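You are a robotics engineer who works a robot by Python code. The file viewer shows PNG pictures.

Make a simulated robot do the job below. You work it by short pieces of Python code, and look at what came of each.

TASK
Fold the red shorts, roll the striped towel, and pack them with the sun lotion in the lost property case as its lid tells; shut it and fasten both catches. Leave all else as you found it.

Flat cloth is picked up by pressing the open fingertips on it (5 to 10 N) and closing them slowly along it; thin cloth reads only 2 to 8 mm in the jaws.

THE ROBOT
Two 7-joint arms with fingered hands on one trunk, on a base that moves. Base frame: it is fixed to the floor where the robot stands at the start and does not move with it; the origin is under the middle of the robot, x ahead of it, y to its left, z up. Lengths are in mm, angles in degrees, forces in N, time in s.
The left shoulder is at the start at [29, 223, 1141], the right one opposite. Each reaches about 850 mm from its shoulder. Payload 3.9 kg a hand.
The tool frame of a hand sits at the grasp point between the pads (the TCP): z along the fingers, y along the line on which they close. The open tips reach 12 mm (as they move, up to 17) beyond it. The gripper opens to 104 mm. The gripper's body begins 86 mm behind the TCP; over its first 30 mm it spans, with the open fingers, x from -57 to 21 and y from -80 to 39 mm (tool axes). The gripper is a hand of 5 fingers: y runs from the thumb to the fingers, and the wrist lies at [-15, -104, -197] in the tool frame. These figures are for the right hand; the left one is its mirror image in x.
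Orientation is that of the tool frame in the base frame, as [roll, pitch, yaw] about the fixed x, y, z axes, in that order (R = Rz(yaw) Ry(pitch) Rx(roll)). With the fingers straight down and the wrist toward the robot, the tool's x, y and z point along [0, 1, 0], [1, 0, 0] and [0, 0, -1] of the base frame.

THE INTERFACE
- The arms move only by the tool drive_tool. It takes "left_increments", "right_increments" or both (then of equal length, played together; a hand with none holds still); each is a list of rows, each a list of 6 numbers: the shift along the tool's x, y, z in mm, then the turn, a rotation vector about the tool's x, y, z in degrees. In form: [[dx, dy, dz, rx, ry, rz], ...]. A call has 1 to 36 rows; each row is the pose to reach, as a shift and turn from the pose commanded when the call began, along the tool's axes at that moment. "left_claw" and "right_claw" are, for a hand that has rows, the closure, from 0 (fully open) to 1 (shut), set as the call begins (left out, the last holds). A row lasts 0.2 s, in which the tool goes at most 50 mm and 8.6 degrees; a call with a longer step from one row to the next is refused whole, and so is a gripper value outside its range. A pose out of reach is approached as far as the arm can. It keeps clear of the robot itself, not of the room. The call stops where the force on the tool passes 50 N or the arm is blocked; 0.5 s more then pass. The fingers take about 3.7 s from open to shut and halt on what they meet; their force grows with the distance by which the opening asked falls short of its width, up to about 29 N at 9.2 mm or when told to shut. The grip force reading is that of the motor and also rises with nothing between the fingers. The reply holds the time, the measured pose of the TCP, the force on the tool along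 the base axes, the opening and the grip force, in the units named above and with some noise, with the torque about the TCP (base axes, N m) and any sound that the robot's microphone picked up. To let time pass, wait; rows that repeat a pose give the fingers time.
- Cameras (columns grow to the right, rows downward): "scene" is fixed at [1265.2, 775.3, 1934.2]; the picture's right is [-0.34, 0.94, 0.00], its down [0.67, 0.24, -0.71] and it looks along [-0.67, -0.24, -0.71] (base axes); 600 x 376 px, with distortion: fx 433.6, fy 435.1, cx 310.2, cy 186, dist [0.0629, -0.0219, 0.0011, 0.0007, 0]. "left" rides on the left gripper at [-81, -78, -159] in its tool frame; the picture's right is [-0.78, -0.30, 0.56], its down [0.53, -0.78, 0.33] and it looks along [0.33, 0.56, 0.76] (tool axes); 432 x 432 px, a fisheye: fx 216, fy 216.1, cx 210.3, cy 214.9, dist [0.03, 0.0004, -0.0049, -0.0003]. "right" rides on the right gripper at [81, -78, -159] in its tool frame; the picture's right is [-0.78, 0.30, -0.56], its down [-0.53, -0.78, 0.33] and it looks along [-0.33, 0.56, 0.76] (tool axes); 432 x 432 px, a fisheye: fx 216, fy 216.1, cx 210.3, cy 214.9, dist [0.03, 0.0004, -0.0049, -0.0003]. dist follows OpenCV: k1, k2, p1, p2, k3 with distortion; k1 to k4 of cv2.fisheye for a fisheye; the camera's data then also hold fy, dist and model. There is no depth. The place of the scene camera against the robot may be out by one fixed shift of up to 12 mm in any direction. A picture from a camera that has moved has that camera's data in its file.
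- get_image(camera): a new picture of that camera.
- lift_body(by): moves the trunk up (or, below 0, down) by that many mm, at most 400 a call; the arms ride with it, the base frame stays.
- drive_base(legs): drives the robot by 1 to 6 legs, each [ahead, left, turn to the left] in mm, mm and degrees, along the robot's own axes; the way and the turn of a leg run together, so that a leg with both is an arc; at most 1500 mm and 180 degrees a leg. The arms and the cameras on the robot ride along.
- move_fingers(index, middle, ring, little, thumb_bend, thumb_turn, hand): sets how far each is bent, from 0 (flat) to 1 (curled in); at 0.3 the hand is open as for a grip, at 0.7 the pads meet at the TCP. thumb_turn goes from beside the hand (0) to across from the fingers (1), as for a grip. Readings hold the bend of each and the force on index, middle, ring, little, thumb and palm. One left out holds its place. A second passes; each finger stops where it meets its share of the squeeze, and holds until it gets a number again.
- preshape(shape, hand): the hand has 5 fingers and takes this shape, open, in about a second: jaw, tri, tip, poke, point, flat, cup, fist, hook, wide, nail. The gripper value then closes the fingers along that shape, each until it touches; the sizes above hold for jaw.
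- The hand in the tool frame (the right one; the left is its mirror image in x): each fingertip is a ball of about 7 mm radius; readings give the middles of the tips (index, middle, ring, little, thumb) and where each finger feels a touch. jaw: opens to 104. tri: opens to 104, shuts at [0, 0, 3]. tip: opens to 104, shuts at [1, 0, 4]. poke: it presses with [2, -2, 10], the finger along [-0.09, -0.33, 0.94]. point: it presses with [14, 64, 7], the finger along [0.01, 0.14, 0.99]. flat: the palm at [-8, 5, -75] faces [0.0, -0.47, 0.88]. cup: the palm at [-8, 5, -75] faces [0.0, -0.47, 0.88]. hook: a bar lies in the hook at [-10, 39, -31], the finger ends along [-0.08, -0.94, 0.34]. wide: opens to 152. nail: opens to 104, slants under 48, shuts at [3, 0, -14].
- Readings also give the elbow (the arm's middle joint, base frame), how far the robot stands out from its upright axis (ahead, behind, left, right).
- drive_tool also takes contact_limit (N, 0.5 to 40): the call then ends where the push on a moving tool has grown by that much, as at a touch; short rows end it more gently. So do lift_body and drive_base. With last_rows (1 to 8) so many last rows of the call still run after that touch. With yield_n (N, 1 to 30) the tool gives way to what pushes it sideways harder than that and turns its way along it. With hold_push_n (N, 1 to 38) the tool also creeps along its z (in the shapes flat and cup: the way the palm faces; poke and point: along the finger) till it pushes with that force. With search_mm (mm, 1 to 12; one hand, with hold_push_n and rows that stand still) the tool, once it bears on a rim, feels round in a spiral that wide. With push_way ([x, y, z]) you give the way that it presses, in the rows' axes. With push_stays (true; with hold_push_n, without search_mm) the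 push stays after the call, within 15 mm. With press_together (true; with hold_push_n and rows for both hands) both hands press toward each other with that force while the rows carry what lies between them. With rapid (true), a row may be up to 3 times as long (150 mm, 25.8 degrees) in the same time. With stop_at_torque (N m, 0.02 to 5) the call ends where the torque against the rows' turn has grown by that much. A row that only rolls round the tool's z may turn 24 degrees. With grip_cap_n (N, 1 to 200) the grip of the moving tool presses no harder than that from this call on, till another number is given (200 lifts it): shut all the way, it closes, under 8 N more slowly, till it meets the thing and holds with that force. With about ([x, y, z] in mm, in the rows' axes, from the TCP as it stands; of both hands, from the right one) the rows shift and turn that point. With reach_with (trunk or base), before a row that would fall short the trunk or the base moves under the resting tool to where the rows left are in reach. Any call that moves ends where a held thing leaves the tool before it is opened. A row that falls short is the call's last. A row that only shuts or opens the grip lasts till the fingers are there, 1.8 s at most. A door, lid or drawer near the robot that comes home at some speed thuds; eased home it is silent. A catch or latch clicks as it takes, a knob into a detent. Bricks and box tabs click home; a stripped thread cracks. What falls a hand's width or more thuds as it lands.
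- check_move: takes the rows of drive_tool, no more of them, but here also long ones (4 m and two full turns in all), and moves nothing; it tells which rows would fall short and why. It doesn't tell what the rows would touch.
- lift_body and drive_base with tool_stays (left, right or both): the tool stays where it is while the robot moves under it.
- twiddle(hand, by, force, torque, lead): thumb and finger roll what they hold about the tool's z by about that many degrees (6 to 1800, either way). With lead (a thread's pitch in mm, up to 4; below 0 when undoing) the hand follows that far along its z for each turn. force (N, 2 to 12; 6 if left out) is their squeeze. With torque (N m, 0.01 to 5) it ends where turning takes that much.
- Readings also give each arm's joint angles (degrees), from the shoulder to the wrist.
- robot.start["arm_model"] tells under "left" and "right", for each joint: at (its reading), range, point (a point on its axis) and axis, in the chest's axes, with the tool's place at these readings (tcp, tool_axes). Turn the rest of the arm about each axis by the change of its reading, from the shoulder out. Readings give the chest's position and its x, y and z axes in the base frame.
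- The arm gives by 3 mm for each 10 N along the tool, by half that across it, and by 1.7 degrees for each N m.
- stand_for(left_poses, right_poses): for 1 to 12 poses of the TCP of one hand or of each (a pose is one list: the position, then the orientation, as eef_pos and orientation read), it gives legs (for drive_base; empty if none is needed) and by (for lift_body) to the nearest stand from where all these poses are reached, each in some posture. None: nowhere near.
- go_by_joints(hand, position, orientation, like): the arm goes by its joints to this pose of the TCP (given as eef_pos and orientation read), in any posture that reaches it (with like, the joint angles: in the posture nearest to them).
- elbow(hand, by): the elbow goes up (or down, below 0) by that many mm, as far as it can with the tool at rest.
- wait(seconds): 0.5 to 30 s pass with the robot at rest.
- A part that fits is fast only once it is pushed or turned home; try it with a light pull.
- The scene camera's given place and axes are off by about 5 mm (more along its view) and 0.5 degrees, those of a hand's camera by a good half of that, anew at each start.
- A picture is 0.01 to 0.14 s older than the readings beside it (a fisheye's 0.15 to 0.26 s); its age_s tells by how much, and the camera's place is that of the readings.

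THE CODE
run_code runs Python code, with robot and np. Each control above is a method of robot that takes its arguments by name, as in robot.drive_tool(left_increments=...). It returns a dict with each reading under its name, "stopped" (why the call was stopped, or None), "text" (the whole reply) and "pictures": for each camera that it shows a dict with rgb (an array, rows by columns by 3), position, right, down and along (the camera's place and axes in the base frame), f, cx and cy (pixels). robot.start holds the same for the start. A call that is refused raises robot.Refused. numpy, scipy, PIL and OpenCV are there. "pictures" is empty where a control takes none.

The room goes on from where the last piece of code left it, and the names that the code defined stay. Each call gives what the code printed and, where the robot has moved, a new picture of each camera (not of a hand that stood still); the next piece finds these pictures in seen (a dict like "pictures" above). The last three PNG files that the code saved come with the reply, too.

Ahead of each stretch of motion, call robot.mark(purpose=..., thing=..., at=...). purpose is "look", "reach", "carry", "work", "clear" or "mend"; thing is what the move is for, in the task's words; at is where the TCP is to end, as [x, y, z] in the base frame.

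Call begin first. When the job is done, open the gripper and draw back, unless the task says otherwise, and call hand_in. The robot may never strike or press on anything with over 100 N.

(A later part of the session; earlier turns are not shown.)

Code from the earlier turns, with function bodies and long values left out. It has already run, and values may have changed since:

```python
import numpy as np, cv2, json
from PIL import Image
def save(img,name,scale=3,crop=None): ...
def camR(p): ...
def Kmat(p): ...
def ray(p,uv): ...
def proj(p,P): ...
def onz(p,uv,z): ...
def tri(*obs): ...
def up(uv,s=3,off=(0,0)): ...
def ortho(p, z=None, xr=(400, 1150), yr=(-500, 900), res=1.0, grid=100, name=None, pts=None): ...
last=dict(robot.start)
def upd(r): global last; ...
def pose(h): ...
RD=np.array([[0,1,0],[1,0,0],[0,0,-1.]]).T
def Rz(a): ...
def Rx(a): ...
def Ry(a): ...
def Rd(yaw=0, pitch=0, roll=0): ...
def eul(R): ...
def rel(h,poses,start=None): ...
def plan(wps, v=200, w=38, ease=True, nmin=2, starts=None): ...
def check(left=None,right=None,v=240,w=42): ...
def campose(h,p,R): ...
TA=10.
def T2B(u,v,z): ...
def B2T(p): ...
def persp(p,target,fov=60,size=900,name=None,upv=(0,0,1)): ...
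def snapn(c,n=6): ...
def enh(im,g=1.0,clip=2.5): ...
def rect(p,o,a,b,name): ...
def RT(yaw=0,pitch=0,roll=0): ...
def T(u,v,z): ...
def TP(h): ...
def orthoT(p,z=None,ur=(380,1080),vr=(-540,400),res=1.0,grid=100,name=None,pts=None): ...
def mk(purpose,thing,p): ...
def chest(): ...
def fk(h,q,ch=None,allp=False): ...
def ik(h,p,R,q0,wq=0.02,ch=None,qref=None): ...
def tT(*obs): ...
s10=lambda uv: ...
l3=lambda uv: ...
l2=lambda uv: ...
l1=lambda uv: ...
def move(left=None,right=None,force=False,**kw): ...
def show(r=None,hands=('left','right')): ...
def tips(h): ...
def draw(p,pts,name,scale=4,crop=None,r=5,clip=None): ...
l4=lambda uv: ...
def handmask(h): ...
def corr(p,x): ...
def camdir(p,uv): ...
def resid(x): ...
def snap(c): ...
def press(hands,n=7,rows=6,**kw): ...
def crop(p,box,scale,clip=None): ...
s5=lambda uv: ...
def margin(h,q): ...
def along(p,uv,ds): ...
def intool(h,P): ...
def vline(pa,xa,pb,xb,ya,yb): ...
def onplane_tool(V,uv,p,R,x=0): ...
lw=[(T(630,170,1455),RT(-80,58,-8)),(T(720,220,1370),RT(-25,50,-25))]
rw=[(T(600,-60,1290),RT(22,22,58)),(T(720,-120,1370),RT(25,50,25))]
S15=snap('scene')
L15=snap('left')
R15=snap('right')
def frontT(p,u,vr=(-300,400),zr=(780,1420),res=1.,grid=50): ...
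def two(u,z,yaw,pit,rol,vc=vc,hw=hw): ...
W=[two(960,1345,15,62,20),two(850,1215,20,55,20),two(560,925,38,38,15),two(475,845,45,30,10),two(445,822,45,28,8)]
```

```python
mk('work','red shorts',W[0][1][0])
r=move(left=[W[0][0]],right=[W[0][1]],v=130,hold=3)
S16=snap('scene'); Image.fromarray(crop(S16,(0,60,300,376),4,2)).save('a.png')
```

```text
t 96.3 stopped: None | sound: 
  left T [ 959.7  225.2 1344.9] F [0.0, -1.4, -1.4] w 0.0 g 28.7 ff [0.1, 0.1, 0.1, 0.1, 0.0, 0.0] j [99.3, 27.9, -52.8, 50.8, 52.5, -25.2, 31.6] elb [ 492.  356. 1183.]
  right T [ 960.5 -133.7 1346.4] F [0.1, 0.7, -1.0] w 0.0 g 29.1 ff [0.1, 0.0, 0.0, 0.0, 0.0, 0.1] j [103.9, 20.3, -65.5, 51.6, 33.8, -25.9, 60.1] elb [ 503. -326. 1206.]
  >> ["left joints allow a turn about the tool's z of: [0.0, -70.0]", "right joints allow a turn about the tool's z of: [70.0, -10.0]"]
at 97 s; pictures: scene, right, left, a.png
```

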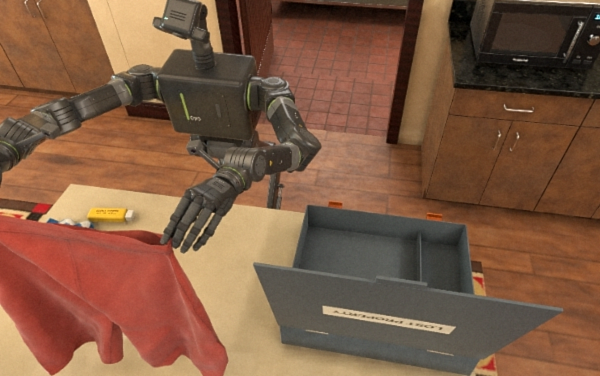

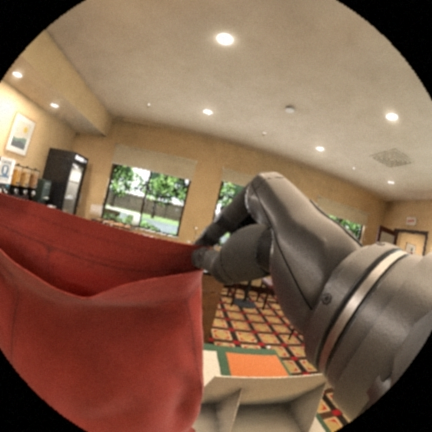

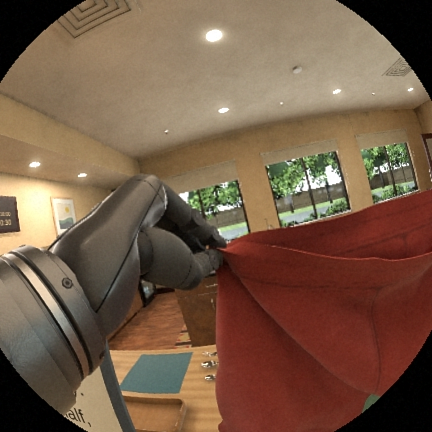

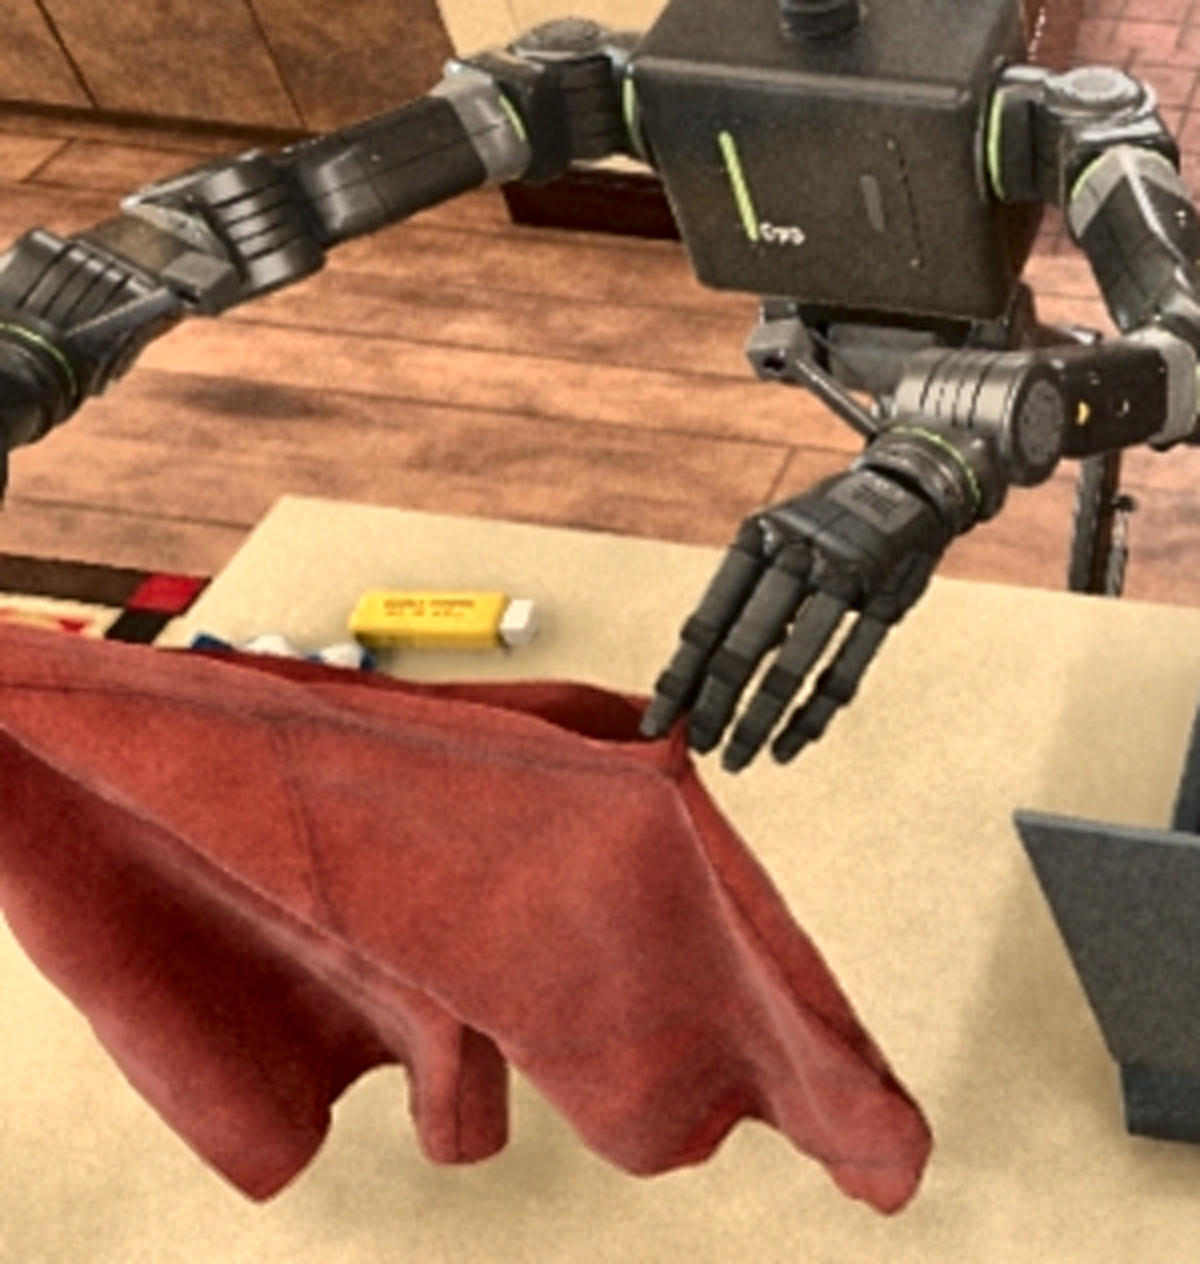

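```python
W=[two(945,1300,15,60,20),two(850,1200,18,52,20),two(570,925,32,32,15),two(485,848,38,25,10),two(450,826,40,22,8)]
mk('work','red shorts',W[-1][1][0])
r=move(left=[w[0] for w in W],right=[w[1] for w in W],v=170)
S17=snapn('scene',4); L17=snap('left'); R17=snap('right')
orthoT(S17,z=806,name='a.png',vr=(-400,420),res=.7,grid=50)
Image.fromarray(np.hstack([orthoT(p,z=806,vr=(-300,420),res=.8,grid=50) for p in (L17,R17)])).save('b.png')
```

```text
Traceback (most recent call last):
  File "code47", line 4, in <module>
    r=move(left=[w[0] for w in W],right=[w[1] for w in W],v=170)
  File "code14", line 10, in move
    raise RuntimeError(c['text'])
RuntimeError: right hand would fall short: row 16 (row 16: joint 4 at its end (1 is at the shoulder); short by 12.0 mm and 1.0 degrees; the last pose is in reach with the trunk moved by 50.0 mm; with reach_with the robot looks for a place from which the rows are in reach)
left fingertips at the last pose, as now bent (base frame): [[405.0, 287.0, 826.0], [404.0, 307.0, 823.0], [417.0, 319.0, 822.0], [423.0, 336.0, 833.0], [399.0, 299.0, 824.0]]
right fingertips at the last pose, as now bent (base frame): [[470.0, -48.0, 823.0], [464.0, -83.0, 877.0], [474.0, -97.0, 880.0], [481.0, -107.0, 883.0], [464.0, -58.0, 820.0]]
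at 98 s; pictures: scene
```

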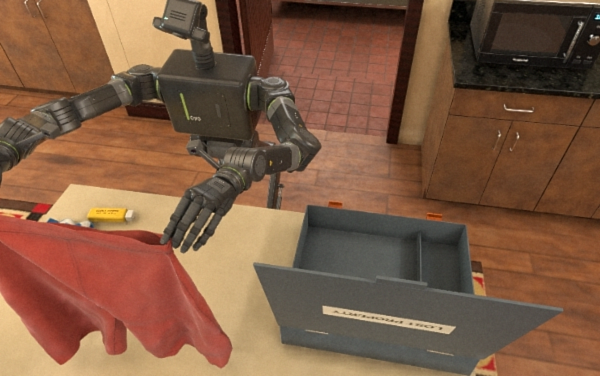

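```python
WR=[two(945,1300,15,60,20),two(850,1200,20,54,20),two(570,925,40,38,15),two(485,848,48,30,10),two(450,826,50,28,8)]
mk('work','red shorts',WR[-1][1][0])
r=move(left=[w[0] for w in W],right=[w[1] for w in WR],v=170)
S17=snapn('scene',4); L17=snap('left'); R17=snap('right')
orthoT(S17,z=806,name='a.png',vr=(-400,420),res=.7,grid=50)
Image.fromarray(np.hstack([orthoT(p,z=806,vr=(-300,420),res=.8,grid=50) for p in (L17,R17)])).save('b.png')
```

```text
t 104.7 stopped: None | sound: 
  left T [446.9 221.9 828.6] F [0.3, -0.3, 0.2] w 0.0 g 29.3 ff [0.0, 0.0, 0.0, 0.0, 0.1, 0.0] j [42.1, 96.5, -89.2, 138.2, -66.4, -9.9, 132.5] elb [ 189.  546. 1154.]
  right T [ 450.2 -134.9  824.9] F [-0.2, 0.4, -0.3] w 0.0 g 28.7 ff [0.0, 0.1, 0.0, 0.0, 0.1, 0.0] j [19.9, 78.4, -64.5, 138.6, -18.4, -11.4, 75.8] elb [ 227. -546. 1063.]
  >> ["left joints allow a turn about the tool's z of: [0.0, -20.0]", "right joints allow a turn about the tool's z of: [20.0, -220.0]"]
at 105 s; pictures: scene, right, left, a.png, b.png
```

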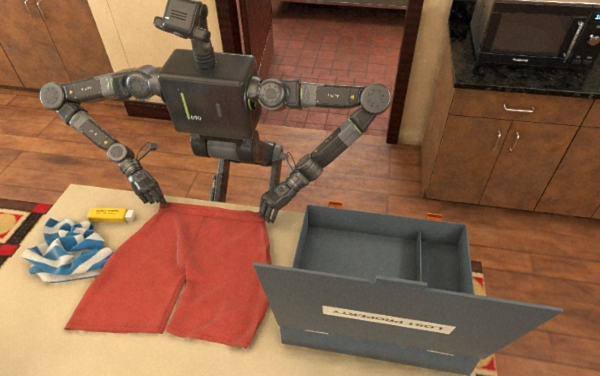

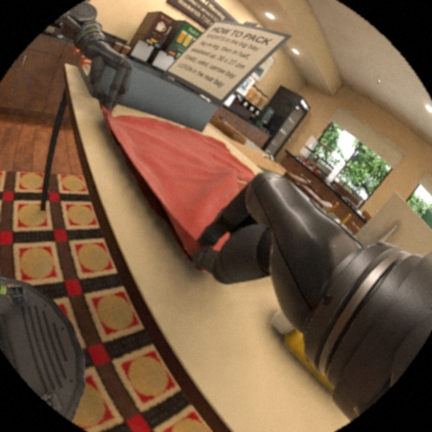

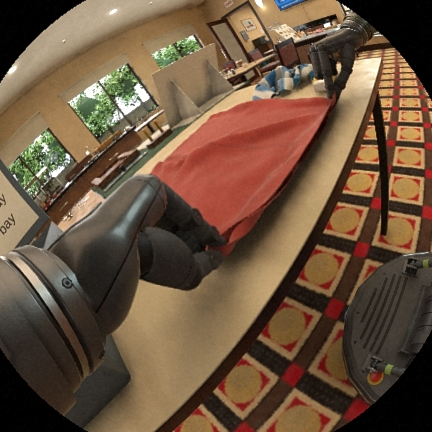

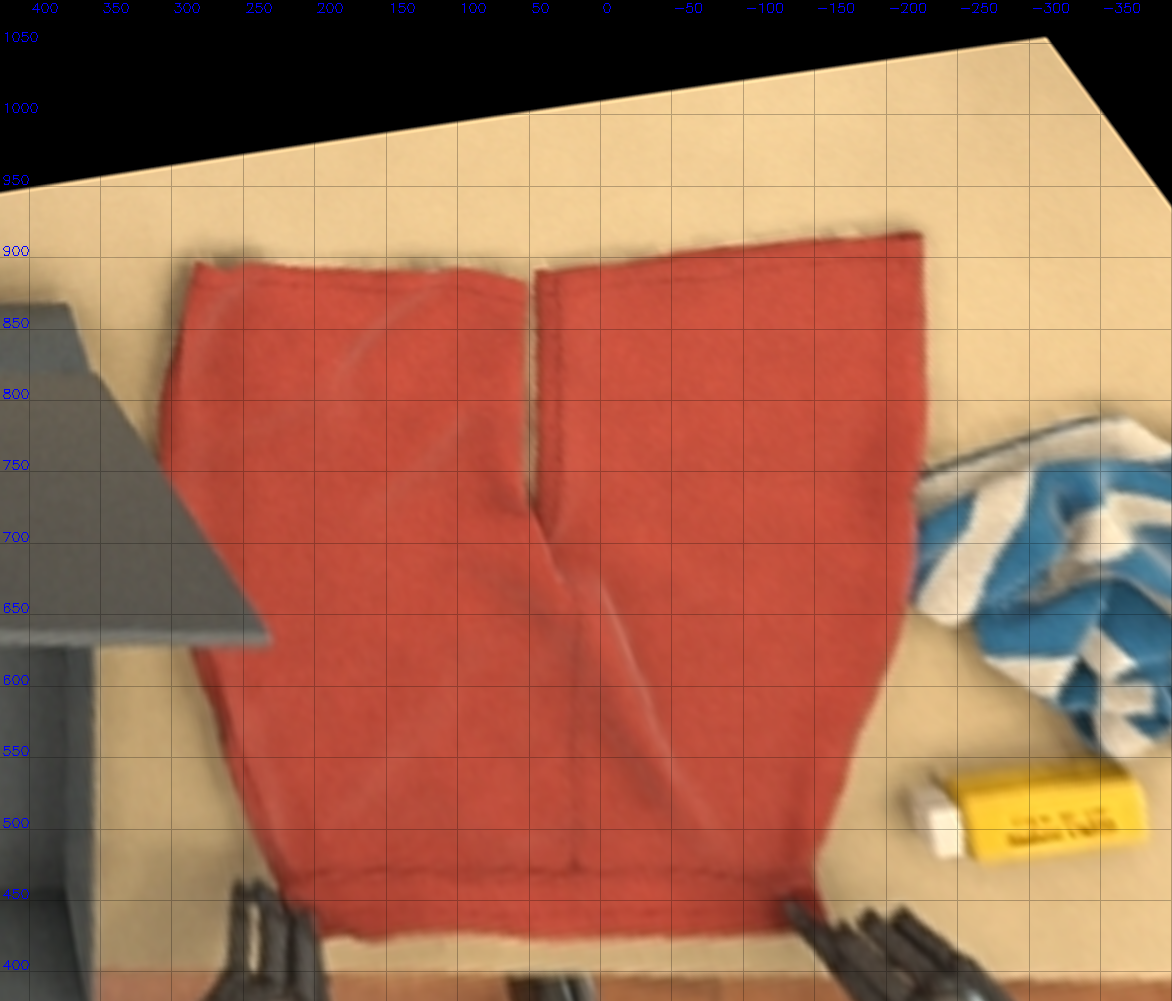

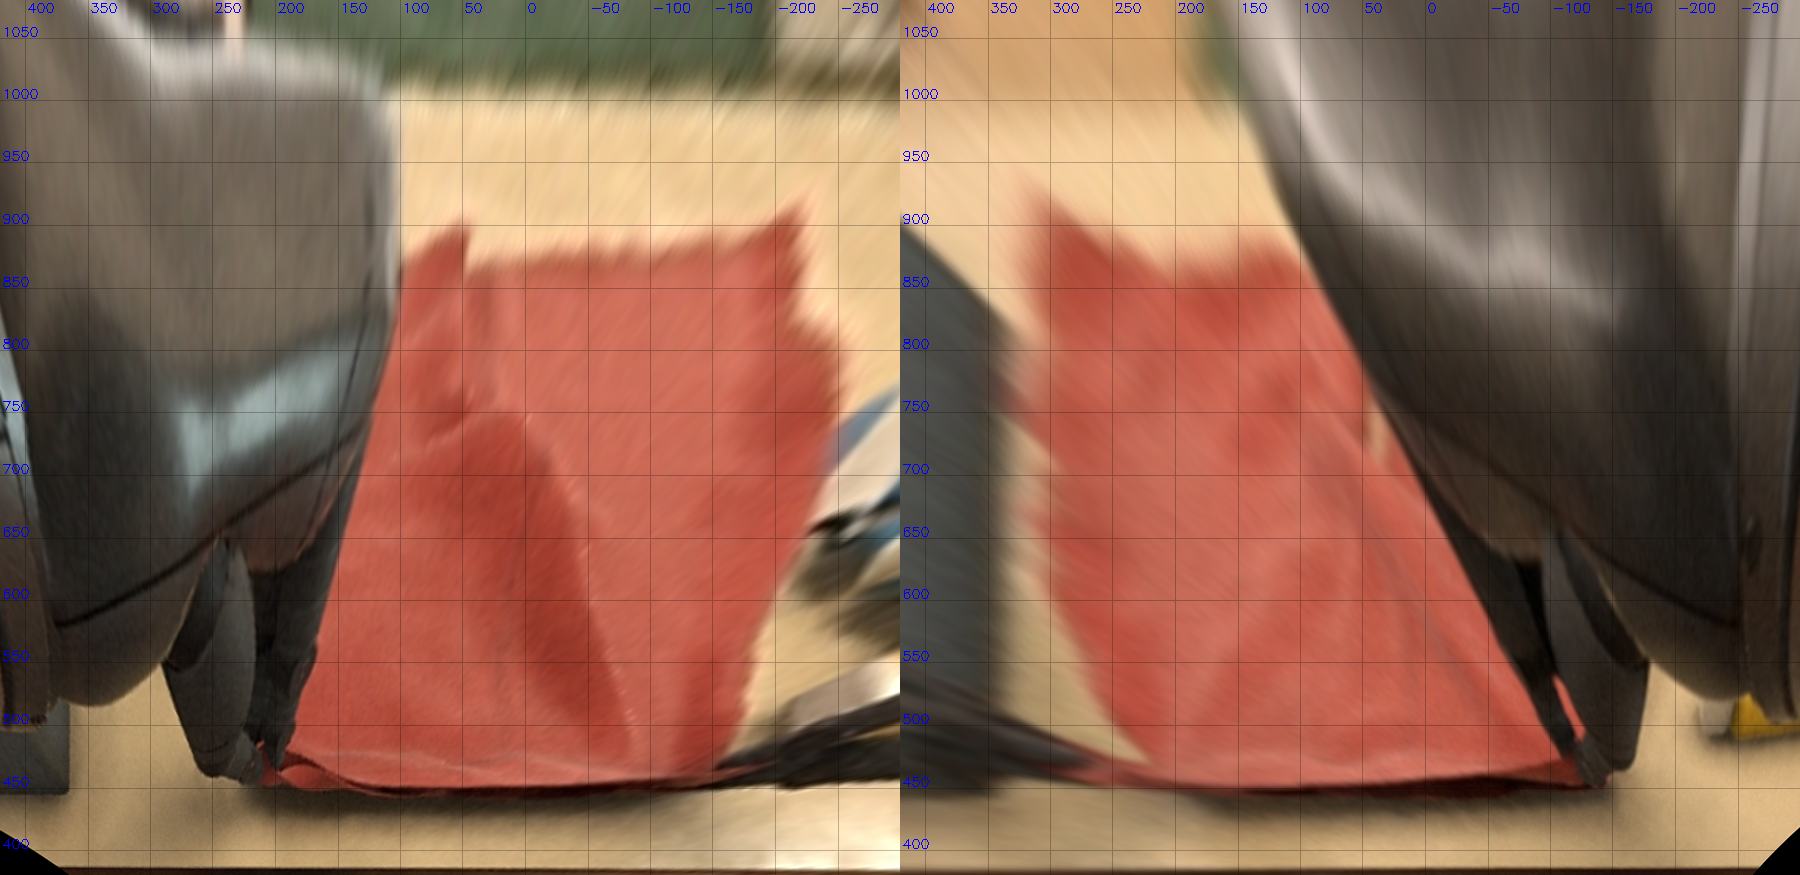

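```python
def chest_for(ub,vb,hd,dz=0):
    cp,cR=chest(); bx,by,bh=last['robot x, y, heading']
    M=Rz(hd+TA-bh); return T(ub,vb,0)+M@(cp-np.array([bx,by,0]))+np.array([0,0,dz]),M@cR
def baseT():
    bx,by,bh=last['robot x, y, heading']; p=B2T([bx,by,0]); return round(p[0],1),round(p[1],1),round(bh-TA,1)
def relb(P,b): return (Rz(-b[2])@(B2T(P)-np.array([b[0],b[1],0]))).round()
def RTt(yaw,tu=0,tv=0):
    # fingers down with closing direction at azimuth yaw, then fingers tilted toward +u by tu and toward +v by tv (table axes)
    return Rz(TA)@Rx(tv)@Ry(-tu)@Rz(yaw)@RD
def ikp(h,p,R,b,q0=None,dz=0):
    ch=chest_for(*b,dz); q0=[70,45,-70,100,60,-50,40] if q0 is None else q0
    q,e1,e2=ik(h,p,R,q0,ch=ch); P,_,pts=fk(h,q,ch,True)
    print(h,B2T(p).round(),q,e1,e2,'elb',relb(pts[3],b),'wr',relb(pts[5],b),'wrT',B2T(pts[5]).round()); return q
print(baseT())
b1=(160,-15,-30); b2=(160,245,-30)
ikp('left',T(897,-212,815),RTt(-80,10),b1); ikp('left',T(897,-100,980),RTt(-70,20),b1)
ikp('left',T(890,160,980),RTt(-70,20),b2); ikp('left',T(880,275,840),RTt(-60,25),b2)
ikp('right',*pose('right'),b1); ikp('right',T(450,-85,950),RTt(85,20,5),b1)
ikp('right',T(450,175,950),RTt(85,20,5),b2); ikp('right',T(450,222,835),RTt(90,15,10),b2)
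save(S17['rgb'],'a.png',6,(50,190,290,360))
```

```text
(np.float64(166.2), np.float64(-4.5), -0.1)
left [ 897. -212.  815.] [ 79.2   7.2 -50.8   7.8  81.9 -50.7 -67.5] 2.8 1.0 elb [ 349.  249. 1071.] wr [ 645.  270. 1008.] wrT [ 854. -104. 1008.]
left [ 897. -100.  980.] [ 82.6  44.7 -66.9  70.9  74.6 -54.7 -22.5] 0.0 0.0 elb [ 273.  441. 1100.] wr [ 553.  341. 1157.] wrT [ 809.    4. 1157.]
left [890. 160. 980.] [ 82.6  45.6 -67.4  73.1  74.1 -54.7 -20.7] 0.0 0.0 elb [ 269.  445. 1101.] wr [ 547.  337. 1158.] wrT [ 802.  264. 1158.]
left [880. 275. 840.] [ 68.4  63.7 -79.7  86.6  56.1 -26.2   1.7] 0.0 0.0 elb [ 179.  509. 1074.] wr [ 457.  411. 1002.] wrT [ 761.  372. 1002.]
right [ 450. -135.  825.] [  74.3   42.  -107.9  119.8   53.6   -6.4   16.5] 0.0 0.0 elb [ 268. -428. 1051.] wr [ 311. -146.  946.] wrT [ 356. -297.  946.]
right [450. -85. 950.] [ 79.7  25.9 -79.2 127.6  77.5 -54.  -19.9] 0.0 0.0 elb [ 324. -348. 1072.] wr [ 293.  -52. 1128.] wrT [ 388. -207. 1128.]
right [450. 175. 950.] [ 79.7  25.9 -79.2 127.6  77.5 -54.  -19.9] 0.0 0.0 elb [ 324. -348. 1072.] wr [ 293.  -52. 1128.] wrT [ 388.   53. 1128.]
right [450. 222. 835.] [ 68.7  19.7 -91.1 116.2  73.4 -43.3 -31.3] 0.0 0.0 elb [ 314. -314. 1008.] wr [ 299.  -12. 1008.] wrT [ 413.   85. 1008.]
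at 105 s; pictures: a.png
```

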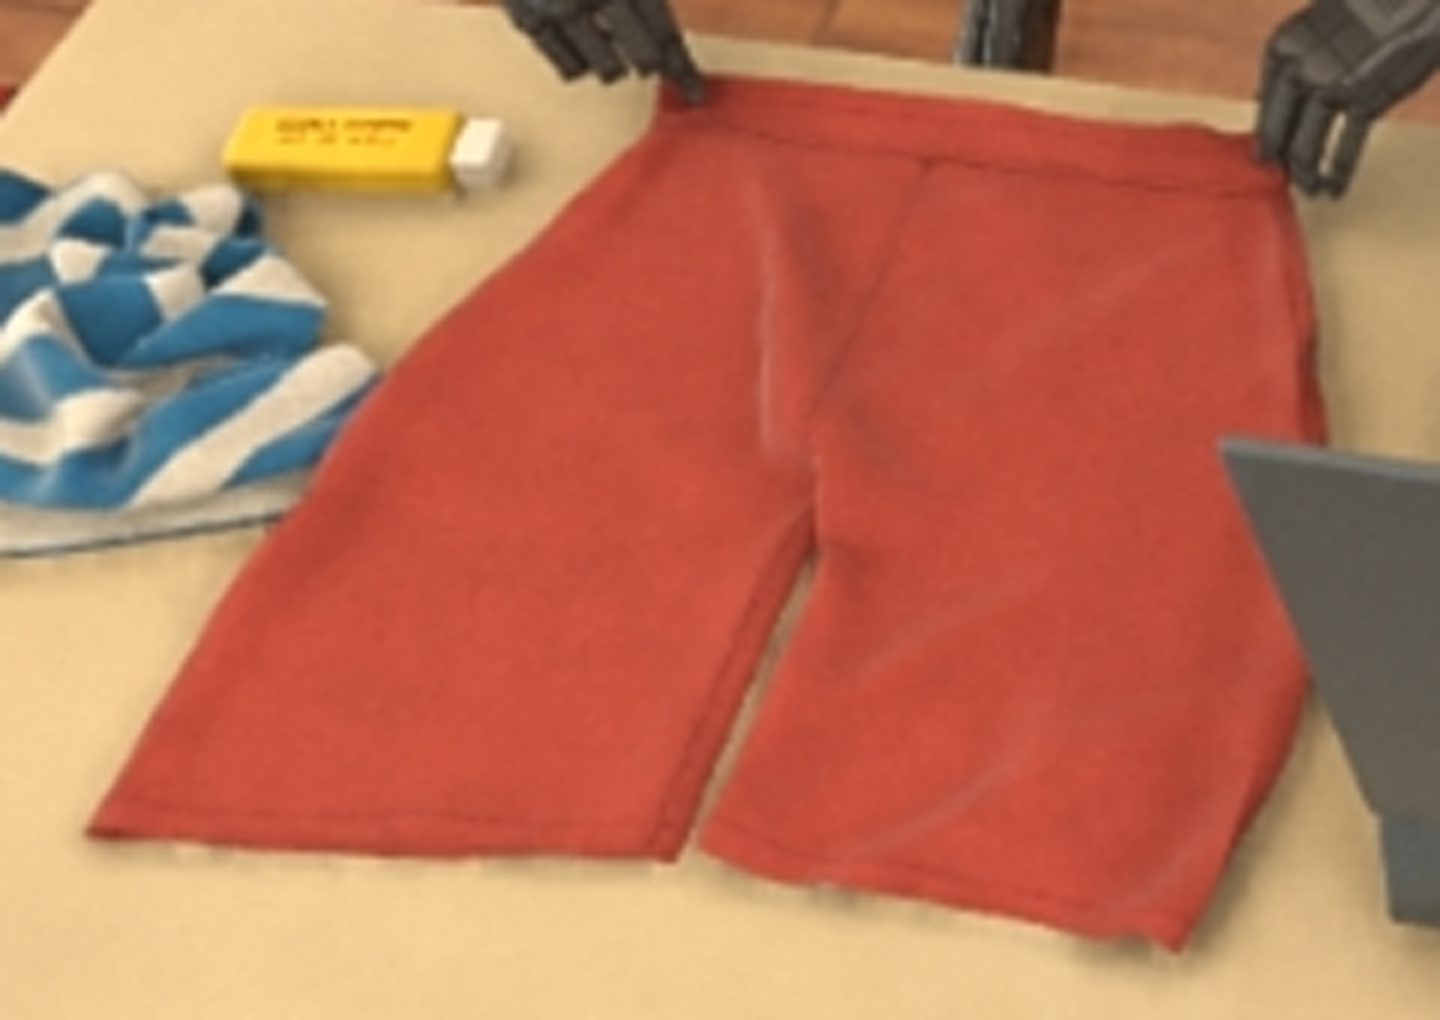

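```python
p,R=pose('left')
wl=[(T(425,245,835),R),(T(425,250,900),RT(-42,18,-5)),(T(560,200,985),RTt(-45,15))]
check(left=wl)
mk('clear','red shorts',wl[-1][0])
r=upd(robot.drive_tool(left_increments=rel('left',[(p+np.array([0,0,-3.]),R)]*4),left_claw=0.6))
r=move(left=wl,v=200)
def leg_to(ub,vb,hd):
    b=baseT(); d=Rz(-b[2])@np.array([ub-b[0],vb-b[1],0]); a=np.radians(hd-b[2])
    if abs(a)>1e-3:
        M=np.array([[np.sin(a),-(1-np.cos(a))],[1-np.cos(a),np.sin(a)]])/a; d=np.linalg.solve(M,d[:2])
    return [float(d[0]),float(d[1]),float(hd-b[2])]
print(leg_to(170,-60,-30))
```

```text
left hand would fall short: row 2, 3, 4, 5, 6 (row 2: joint 4, 7 at its end (1 is at the shoulder); short by 13.0 mm and 1.0 degrees; another posture of the arm reaches the last pose; with reach_with the robot looks for a place from which the rows are in reach)
left fingertips at the last pose, as now bent (base frame): [[520.0, 285.0, 978.0], [521.0, 305.0, 983.0], [534.0, 316.0, 987.0], [541.0, 327.0, 1003.0], [515.0, 298.0, 982.0]]
Traceback (most recent call last):
  File "code50", line 7, in <module>
    r=move(left=wl,v=200)
  File "code14", line 10, in move
    raise RuntimeError(c['text'])
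RuntimeError: left hand would fall short: row 2, 3, 4, 5, 6 (row 2: joint 4, 7 at its end (1 is at the shoulder); short by 12.0 mm and 1.0 degrees; another posture of the arm reaches the last pose; with reach_with the robot looks for a place from which the rows are in reach)
left fingertips at the last pose, as now bent (base frame): [[536.0, 273.0, 985.0], [547.0, 286.0, 988.0], [554.0, 299.0, 995.0], [561.0, 309.0, 1009.0], [495.0, 310.0, 976.0]]
at 107 s; pictures: scene, left
```

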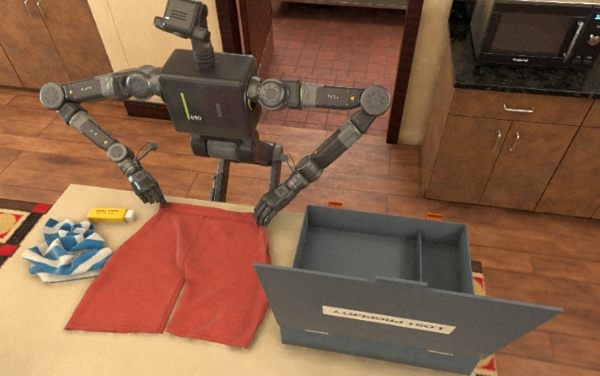

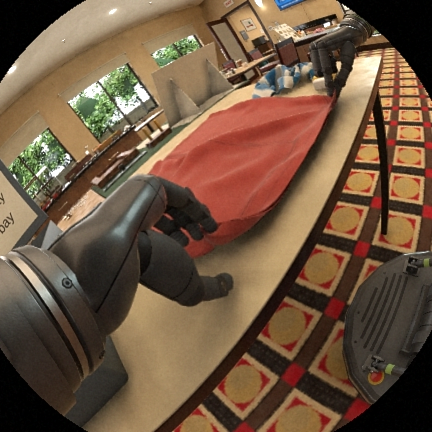

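```python
def ok(left=None,right=None,verbose=True):
    wps={h:w for h,w in (('left',left),('right',right)) if w is not None}
    pl=plan(wps,240,42,False); N=len(next(iter(pl.values())))
    idx_=np.unique(np.linspace(0,N-1,min(N,36)).round().astype(int))
    c=robot.check_move(**{h+'_increments':rel(h,[pl[h][i] for i in idx_]) for h in pl})
    t=c['text'].split('\n'); t=[l for l in t if 'fingertips' not in l]
    if verbose: print(N,'rows:',' | '.join(t)[:330])
    return 'every row is in reach' in c['text']
show(None,['left'])
ok(left=[(T(450,225,880),RT(-55,15,-5)),(T(560,200,985),RTt(-60,10))])
ok(left=[(T(460,225,880),RT(-60,8,0)),(T(600,200,985),RTt(-70,10))])
ok(left=[(T(480,222,890),RT(-50,20,-8)),(T(640,180,985),RTt(-55,15))])
```

```text
t 107.2 stopped: None | sound: 
  left T [448.3 222.1 824.6] F [-0.2, -0.2, 0.2] w 41.7 g 0.1 ff [0.1, 0.1, 0.1, 0.0, 0.1, 0.0] j [42.1, 95.8, -89.4, 137.5, -66.9, -10.1, 132.9] elb [ 192.  546. 1151.]
  >> ["left joints allow a turn about the tool's z of: [0.0, -20.0]"]
6 rows: every row is in reach
7 rows: every row is in reach
6 rows: every row is in reach
at 107 s; pictures: scene
```

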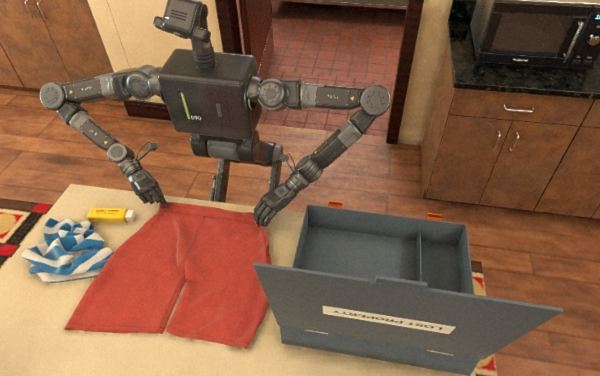

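```python
wl=[(T(452,226,880),RT(-56,12,-3)),(T(640,230,985),RTt(-50,12))]
mk('reach','red shorts',wl[-1][0])
r=move(left=wl,v=200)
def leg_to(ub,vb,hd):
    b=baseT(); d=Rz(-b[2])@np.array([ub-b[0],vb-b[1],0]); a=np.radians(hd-b[2])
    if abs(a)>1e-3:
        M=np.array([[np.sin(a),-(1-np.cos(a))],[1-np.cos(a),np.sin(a)]])/a; d=np.linalg.solve(M,d[:2])
    return [float(d[0]),float(d[1]),float(hd-b[2])]
lg=leg_to(170,-60,-30); print(lg)
mk('reach','red shorts',T(697,-94,985))
r=upd(robot.drive_base(legs=[lg],tool_stays='right')); show(r); print(baseT())
S18=snapn('scene',3); L18=snapn('left',3)
Image.fromarray(np.hstack([orthoT(p,z=808,vr=(-400,400),res=.9,grid=50) for p in (S18,L18)])).save('b.png')
```

```text
t 111.1 stopped: None | sound: 
  left T [640.  229.  984.8] F [0.0, -0.3, -0.4] w 40.5 g 0.1 ff [0.1, 0.0, 0.1, 0.0, 0.1, 0.1] j [-24.6, 136.5, 10.5, 117.1, -21.3, 9.2, 124.2] elb [ 330.  440. 1342.]
  >> ["left joints allow a turn about the tool's z of: [150.0, -20.0]"]
[18.287700145826534, -53.21135634568534, -29.9]
t 115.9 stopped: None | sound: 
  left T [699.5 -89.9 984. ] F [-0.2, 0.2, -0.3] w 40.5 g 0.1 ff [0.0, 0.0, 0.0, 0.0, 0.1, 0.0] j [-24.8, 136.5, 10.5, 117.0, -21.3, 9.1, 124.2] elb [ 533.  246. 1343.]
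  right T [ 452.9 -133.6  824.5] F [-0.3, 0.2, 0.0] w 0.0 g 29.0 ff [0.0, 0.0, 0.0, 0.0, 0.0, 0.1] j [70.2, 36.9, -106.1, 123.3, 19.9, -14.3, 48.9] elb [ 214. -550. 1027.]
(np.float64(172.7), np.float64(-61.9), -29.6)
at 116 s; pictures: scene, left, b.png
```

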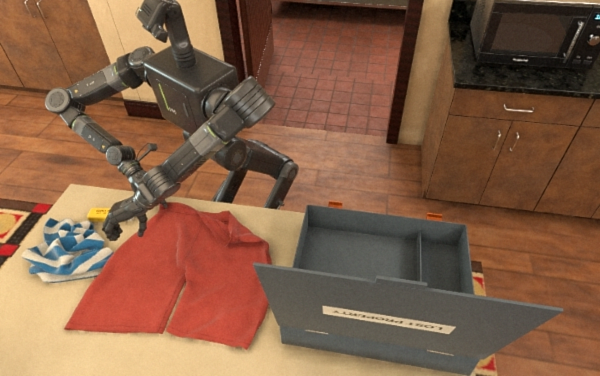

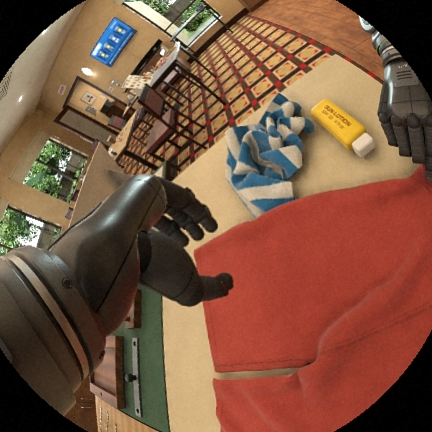

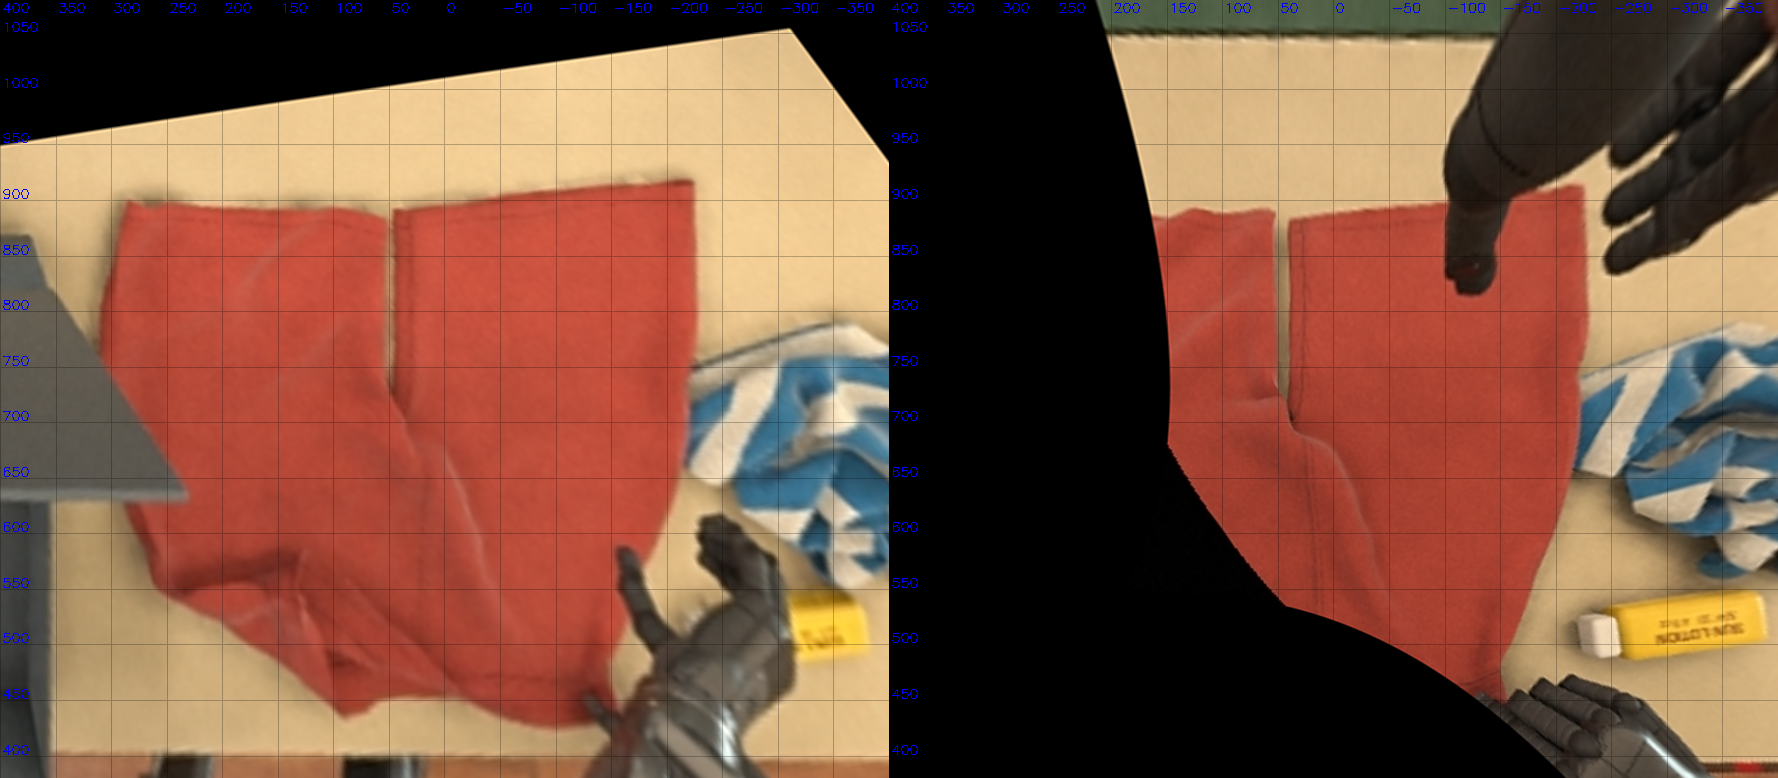

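```python
R18=snapn('right',4); S18=snapn('scene',8)
Image.fromarray(crop(S18,(190,195,285,275),12,3)).save('a.png')
V=persp(R18,T(520,150,820),45,900); Image.fromarray(enh(V['rgb'],clip=3)).save('b.png')
```

```text
at 116 s; pictures: a.png, b.png
```

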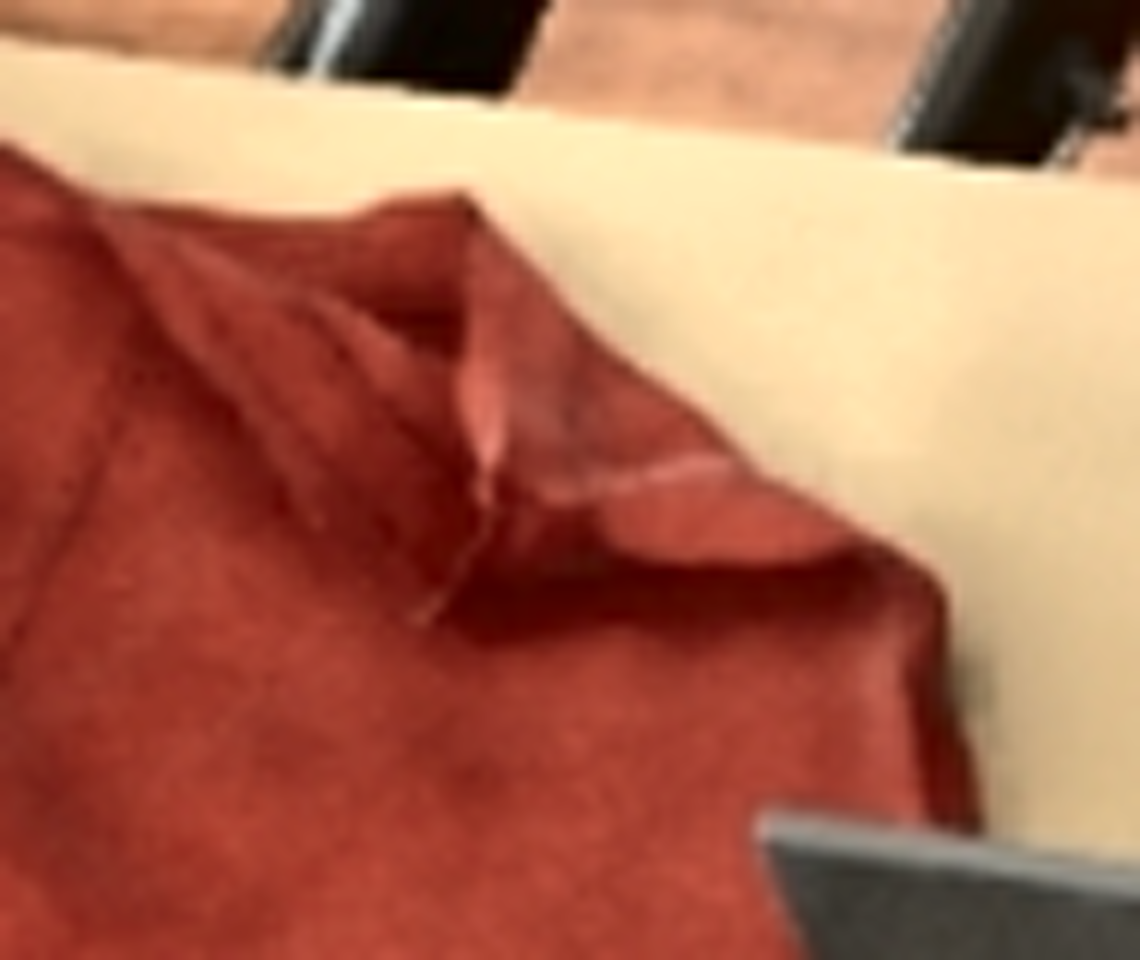

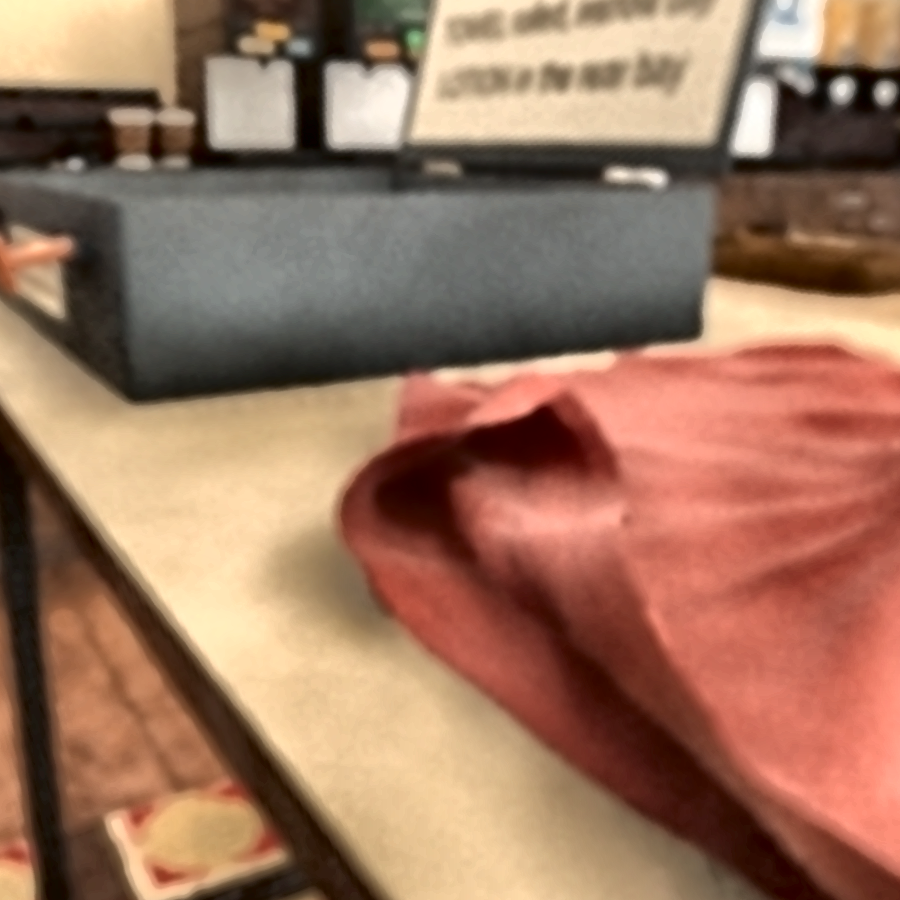

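```python
s12=lambda uv:(S18,up(uv,12,(190,195)))
print('peak',tT((V,(555,392)),s12((488,490))))
print('corner',tT((V,(620,470)),s12((425,620))))
print('loop',tT((V,(345,505)),s12((467,200))))
b=baseT()
ikp('left',T(575,165,930),RTt(-45),b,[50,70,-70,120,60,-40,20])
ikp('left',T(560,160,825),RTt(-45),b,[50,70,-70,120,60,-40,20])
ikp('left',T(560,160,825),RTt(-70),b,[50,70,-70,120,60,-40,20])
ikp('left',T(450,228,830),RTt(-80),b,[50,70,-70,120,60,-40,20])
ikp('left',T(450,228,830),RTt(-100),b,[50,70,-70,120,60,-40,20]);
```

```text
peak (array([563.8, 141.7, 840.1]), [0.5, 0.5])
corner (array([585.4, 125.8, 808.1]), [1.1, 1.1])
loop (array([451.4,  99.4, 823.9]), [0.1, 0.1])
left [575. 165. 930.] [ 65.3 129.1 -79.  142.6  91.9 -32.1  -0.5] 0.0 0.0 elb [-137.  492. 1235.] wr [ 141.  438. 1127.] wrT [ 512.  249. 1127.]
left [560. 160. 825.] [  62.9  117.9 -102.4  139.9   42.2  -19.4   33.2] 0.0 0.0 elb [ -90.  524. 1206.] wr [ 131.  427. 1022.] wrT [ 497.  244. 1022.]
left [560. 160. 825.] [  68.5  116.  -101.6  131.7  104.2  -25.3  -44.9] 0.0 0.0 elb [ -86.  529. 1190.] wr [ 157.  463. 1022.] wrT [ 538.  263. 1022.]
left [450. 228. 830.] [  86.2  143.8 -116.4  135.1  112.3  -49.5  -79.3] 0.0 0.0 elb [-224.  434. 1165.] wr [  43.  479. 1027.] wrT [ 447.  334. 1027.]
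left [450. 228. 830.] [  83.8  135.4 -113.5  131.9  116.3  -57.6  -93.2] 0.0 0.0 elb [-189.  469. 1170.] wr [  77.  492. 1027.] wrT [ 483.  328. 1027.]
at 116 s; pictures: none, as the robot has not moved
```

```python
w1=[(T(570,150,900),RTt(-45)),(T(566,150,825),RTt(-45))]
w2=[(T(510,190,875),RTt(-58)),(T(452,226,830),RTt(-72))]
w3=[(T(450,240,900),RTt(-72)),(T(750,-50,930),RTt(-75,12)),(T(888,-212,815),RTt(-80,15))]
ok(left=w1); ok(left=w1+w2); ok(left=w1+w2+w3); ok(left=w3[2:])
q=last['left_joint angles']
for p,R in w1+w2+w3: q=ikp('left',p,R,b,q)
```

```text
9 rows: every row is in reach
12 rows: every row is in reach
28 rows: left hand would fall short: row 27, 28 (row 27: joint 1, 2 at its end (1 is at the shoulder); short by 33.0 mm and 1.0 degrees; another posture of the arm reaches the last pose; with reach_with the robot looks for a place from which the rows are in reach)
6 rows: left hand would fall short: row 5, 6 (row 5: joint 1, 2 at its end (1 is at the shoulder); short by 35.0 mm and 1.0 degrees; another posture of the arm reaches the last pose; with reach_with the robot looks for a place from which the rows are in reach)
left [570. 150. 900.] [ 19.6 133.  -62.3 143.  -29.1  -4.  125.2] 2.5 1.1 elb [ -19.  478. 1345.] wr [ 147.  428. 1097.] wrT [ 512.  238. 1097.]
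left [566. 150. 825.] [  9.4 119.  -64.5 140.  -30.5 -18.5 117.7] 0.0 0.0 elb [  24.  521. 1283.] wr [ 140.  421. 1022.] wrT [ 502.  234. 1022.]
left [510. 190. 875.] [ 42.7 134.3 -90.  142.9 -32.9   9.5 100.7] 0.0 0.0 elb [-106.  474. 1307.] wr [  84.  448. 1072.] wrT [ 467.  286. 1072.]
left [452. 226. 830.] [  56.5  135.5 -111.3  136.9  -38.    22.3   79.1] 0.0 0.0 elb [-151.  469. 1268.] wr [  33.  470. 1027.] wrT [ 434.  330. 1027.]
left [450. 240. 900.] [ 30.6 146.  -95.7 138.9   5.8  31.3  42.5] 0.2 0.0 elb [ -90.  426. 1372.] wr [  25.  481. 1097.] wrT [ 432.  344. 1097.]
left [750. -50. 930.] [-36.4 126.7  18.3 110.3 105.8 -15.1 -12.8] 0.0 0.0 elb [ 173.  484. 1282.] wr [ 398.  360. 1121.] wrT [ 696.   54. 1121.]
left [ 888. -212.  815.] [-65.  146.   30.2  81.4  22.    2.2  72. ] 77.9 7.9 elb [ 294.  400. 1225.] wr [ 514.  312. 1036.] wrT [ 774.  -45. 1036.]
at 116 s; pictures: scene
```

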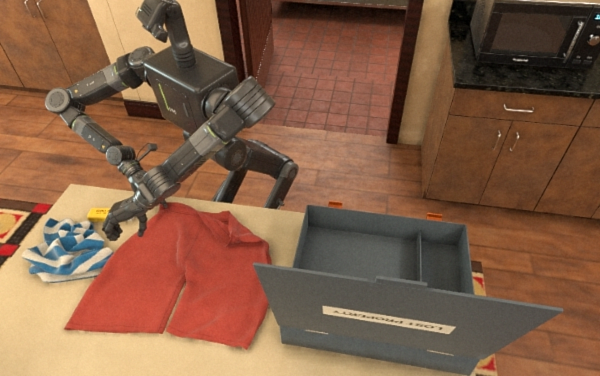

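```python
mk('mend','red shorts',w1[0][0])
r=upd(robot.preshape(shape='tip',hand='left'))
r=move(left=[(T(570,150,890),RTt(-45))],lc=0.45)
L19=snapn('left',3)
V=persp(L19,T(565,150,830),50,900); draw(V,[T(564,142,840),T(585,126,808)],'a.png',1,clip=3); 
```

```text
t 120.0 stopped: None | sound: 
  left T [569.3 149.9 890.1] F [0.1, 0.0, 0.1] w 57.0 g 0.0 ff [0.0, 0.1, 0.0, 0.0, 0.1, 0.1] j [17.6, 131.6, -62.7, 143.8, -27.7, -8.1, 122.5] elb [ 401.  361. 1342.]
  >> ["left joints allow a turn about the tool's z of: [240.0, 0.0]"]
at 120 s; pictures: scene, left, a.png
```

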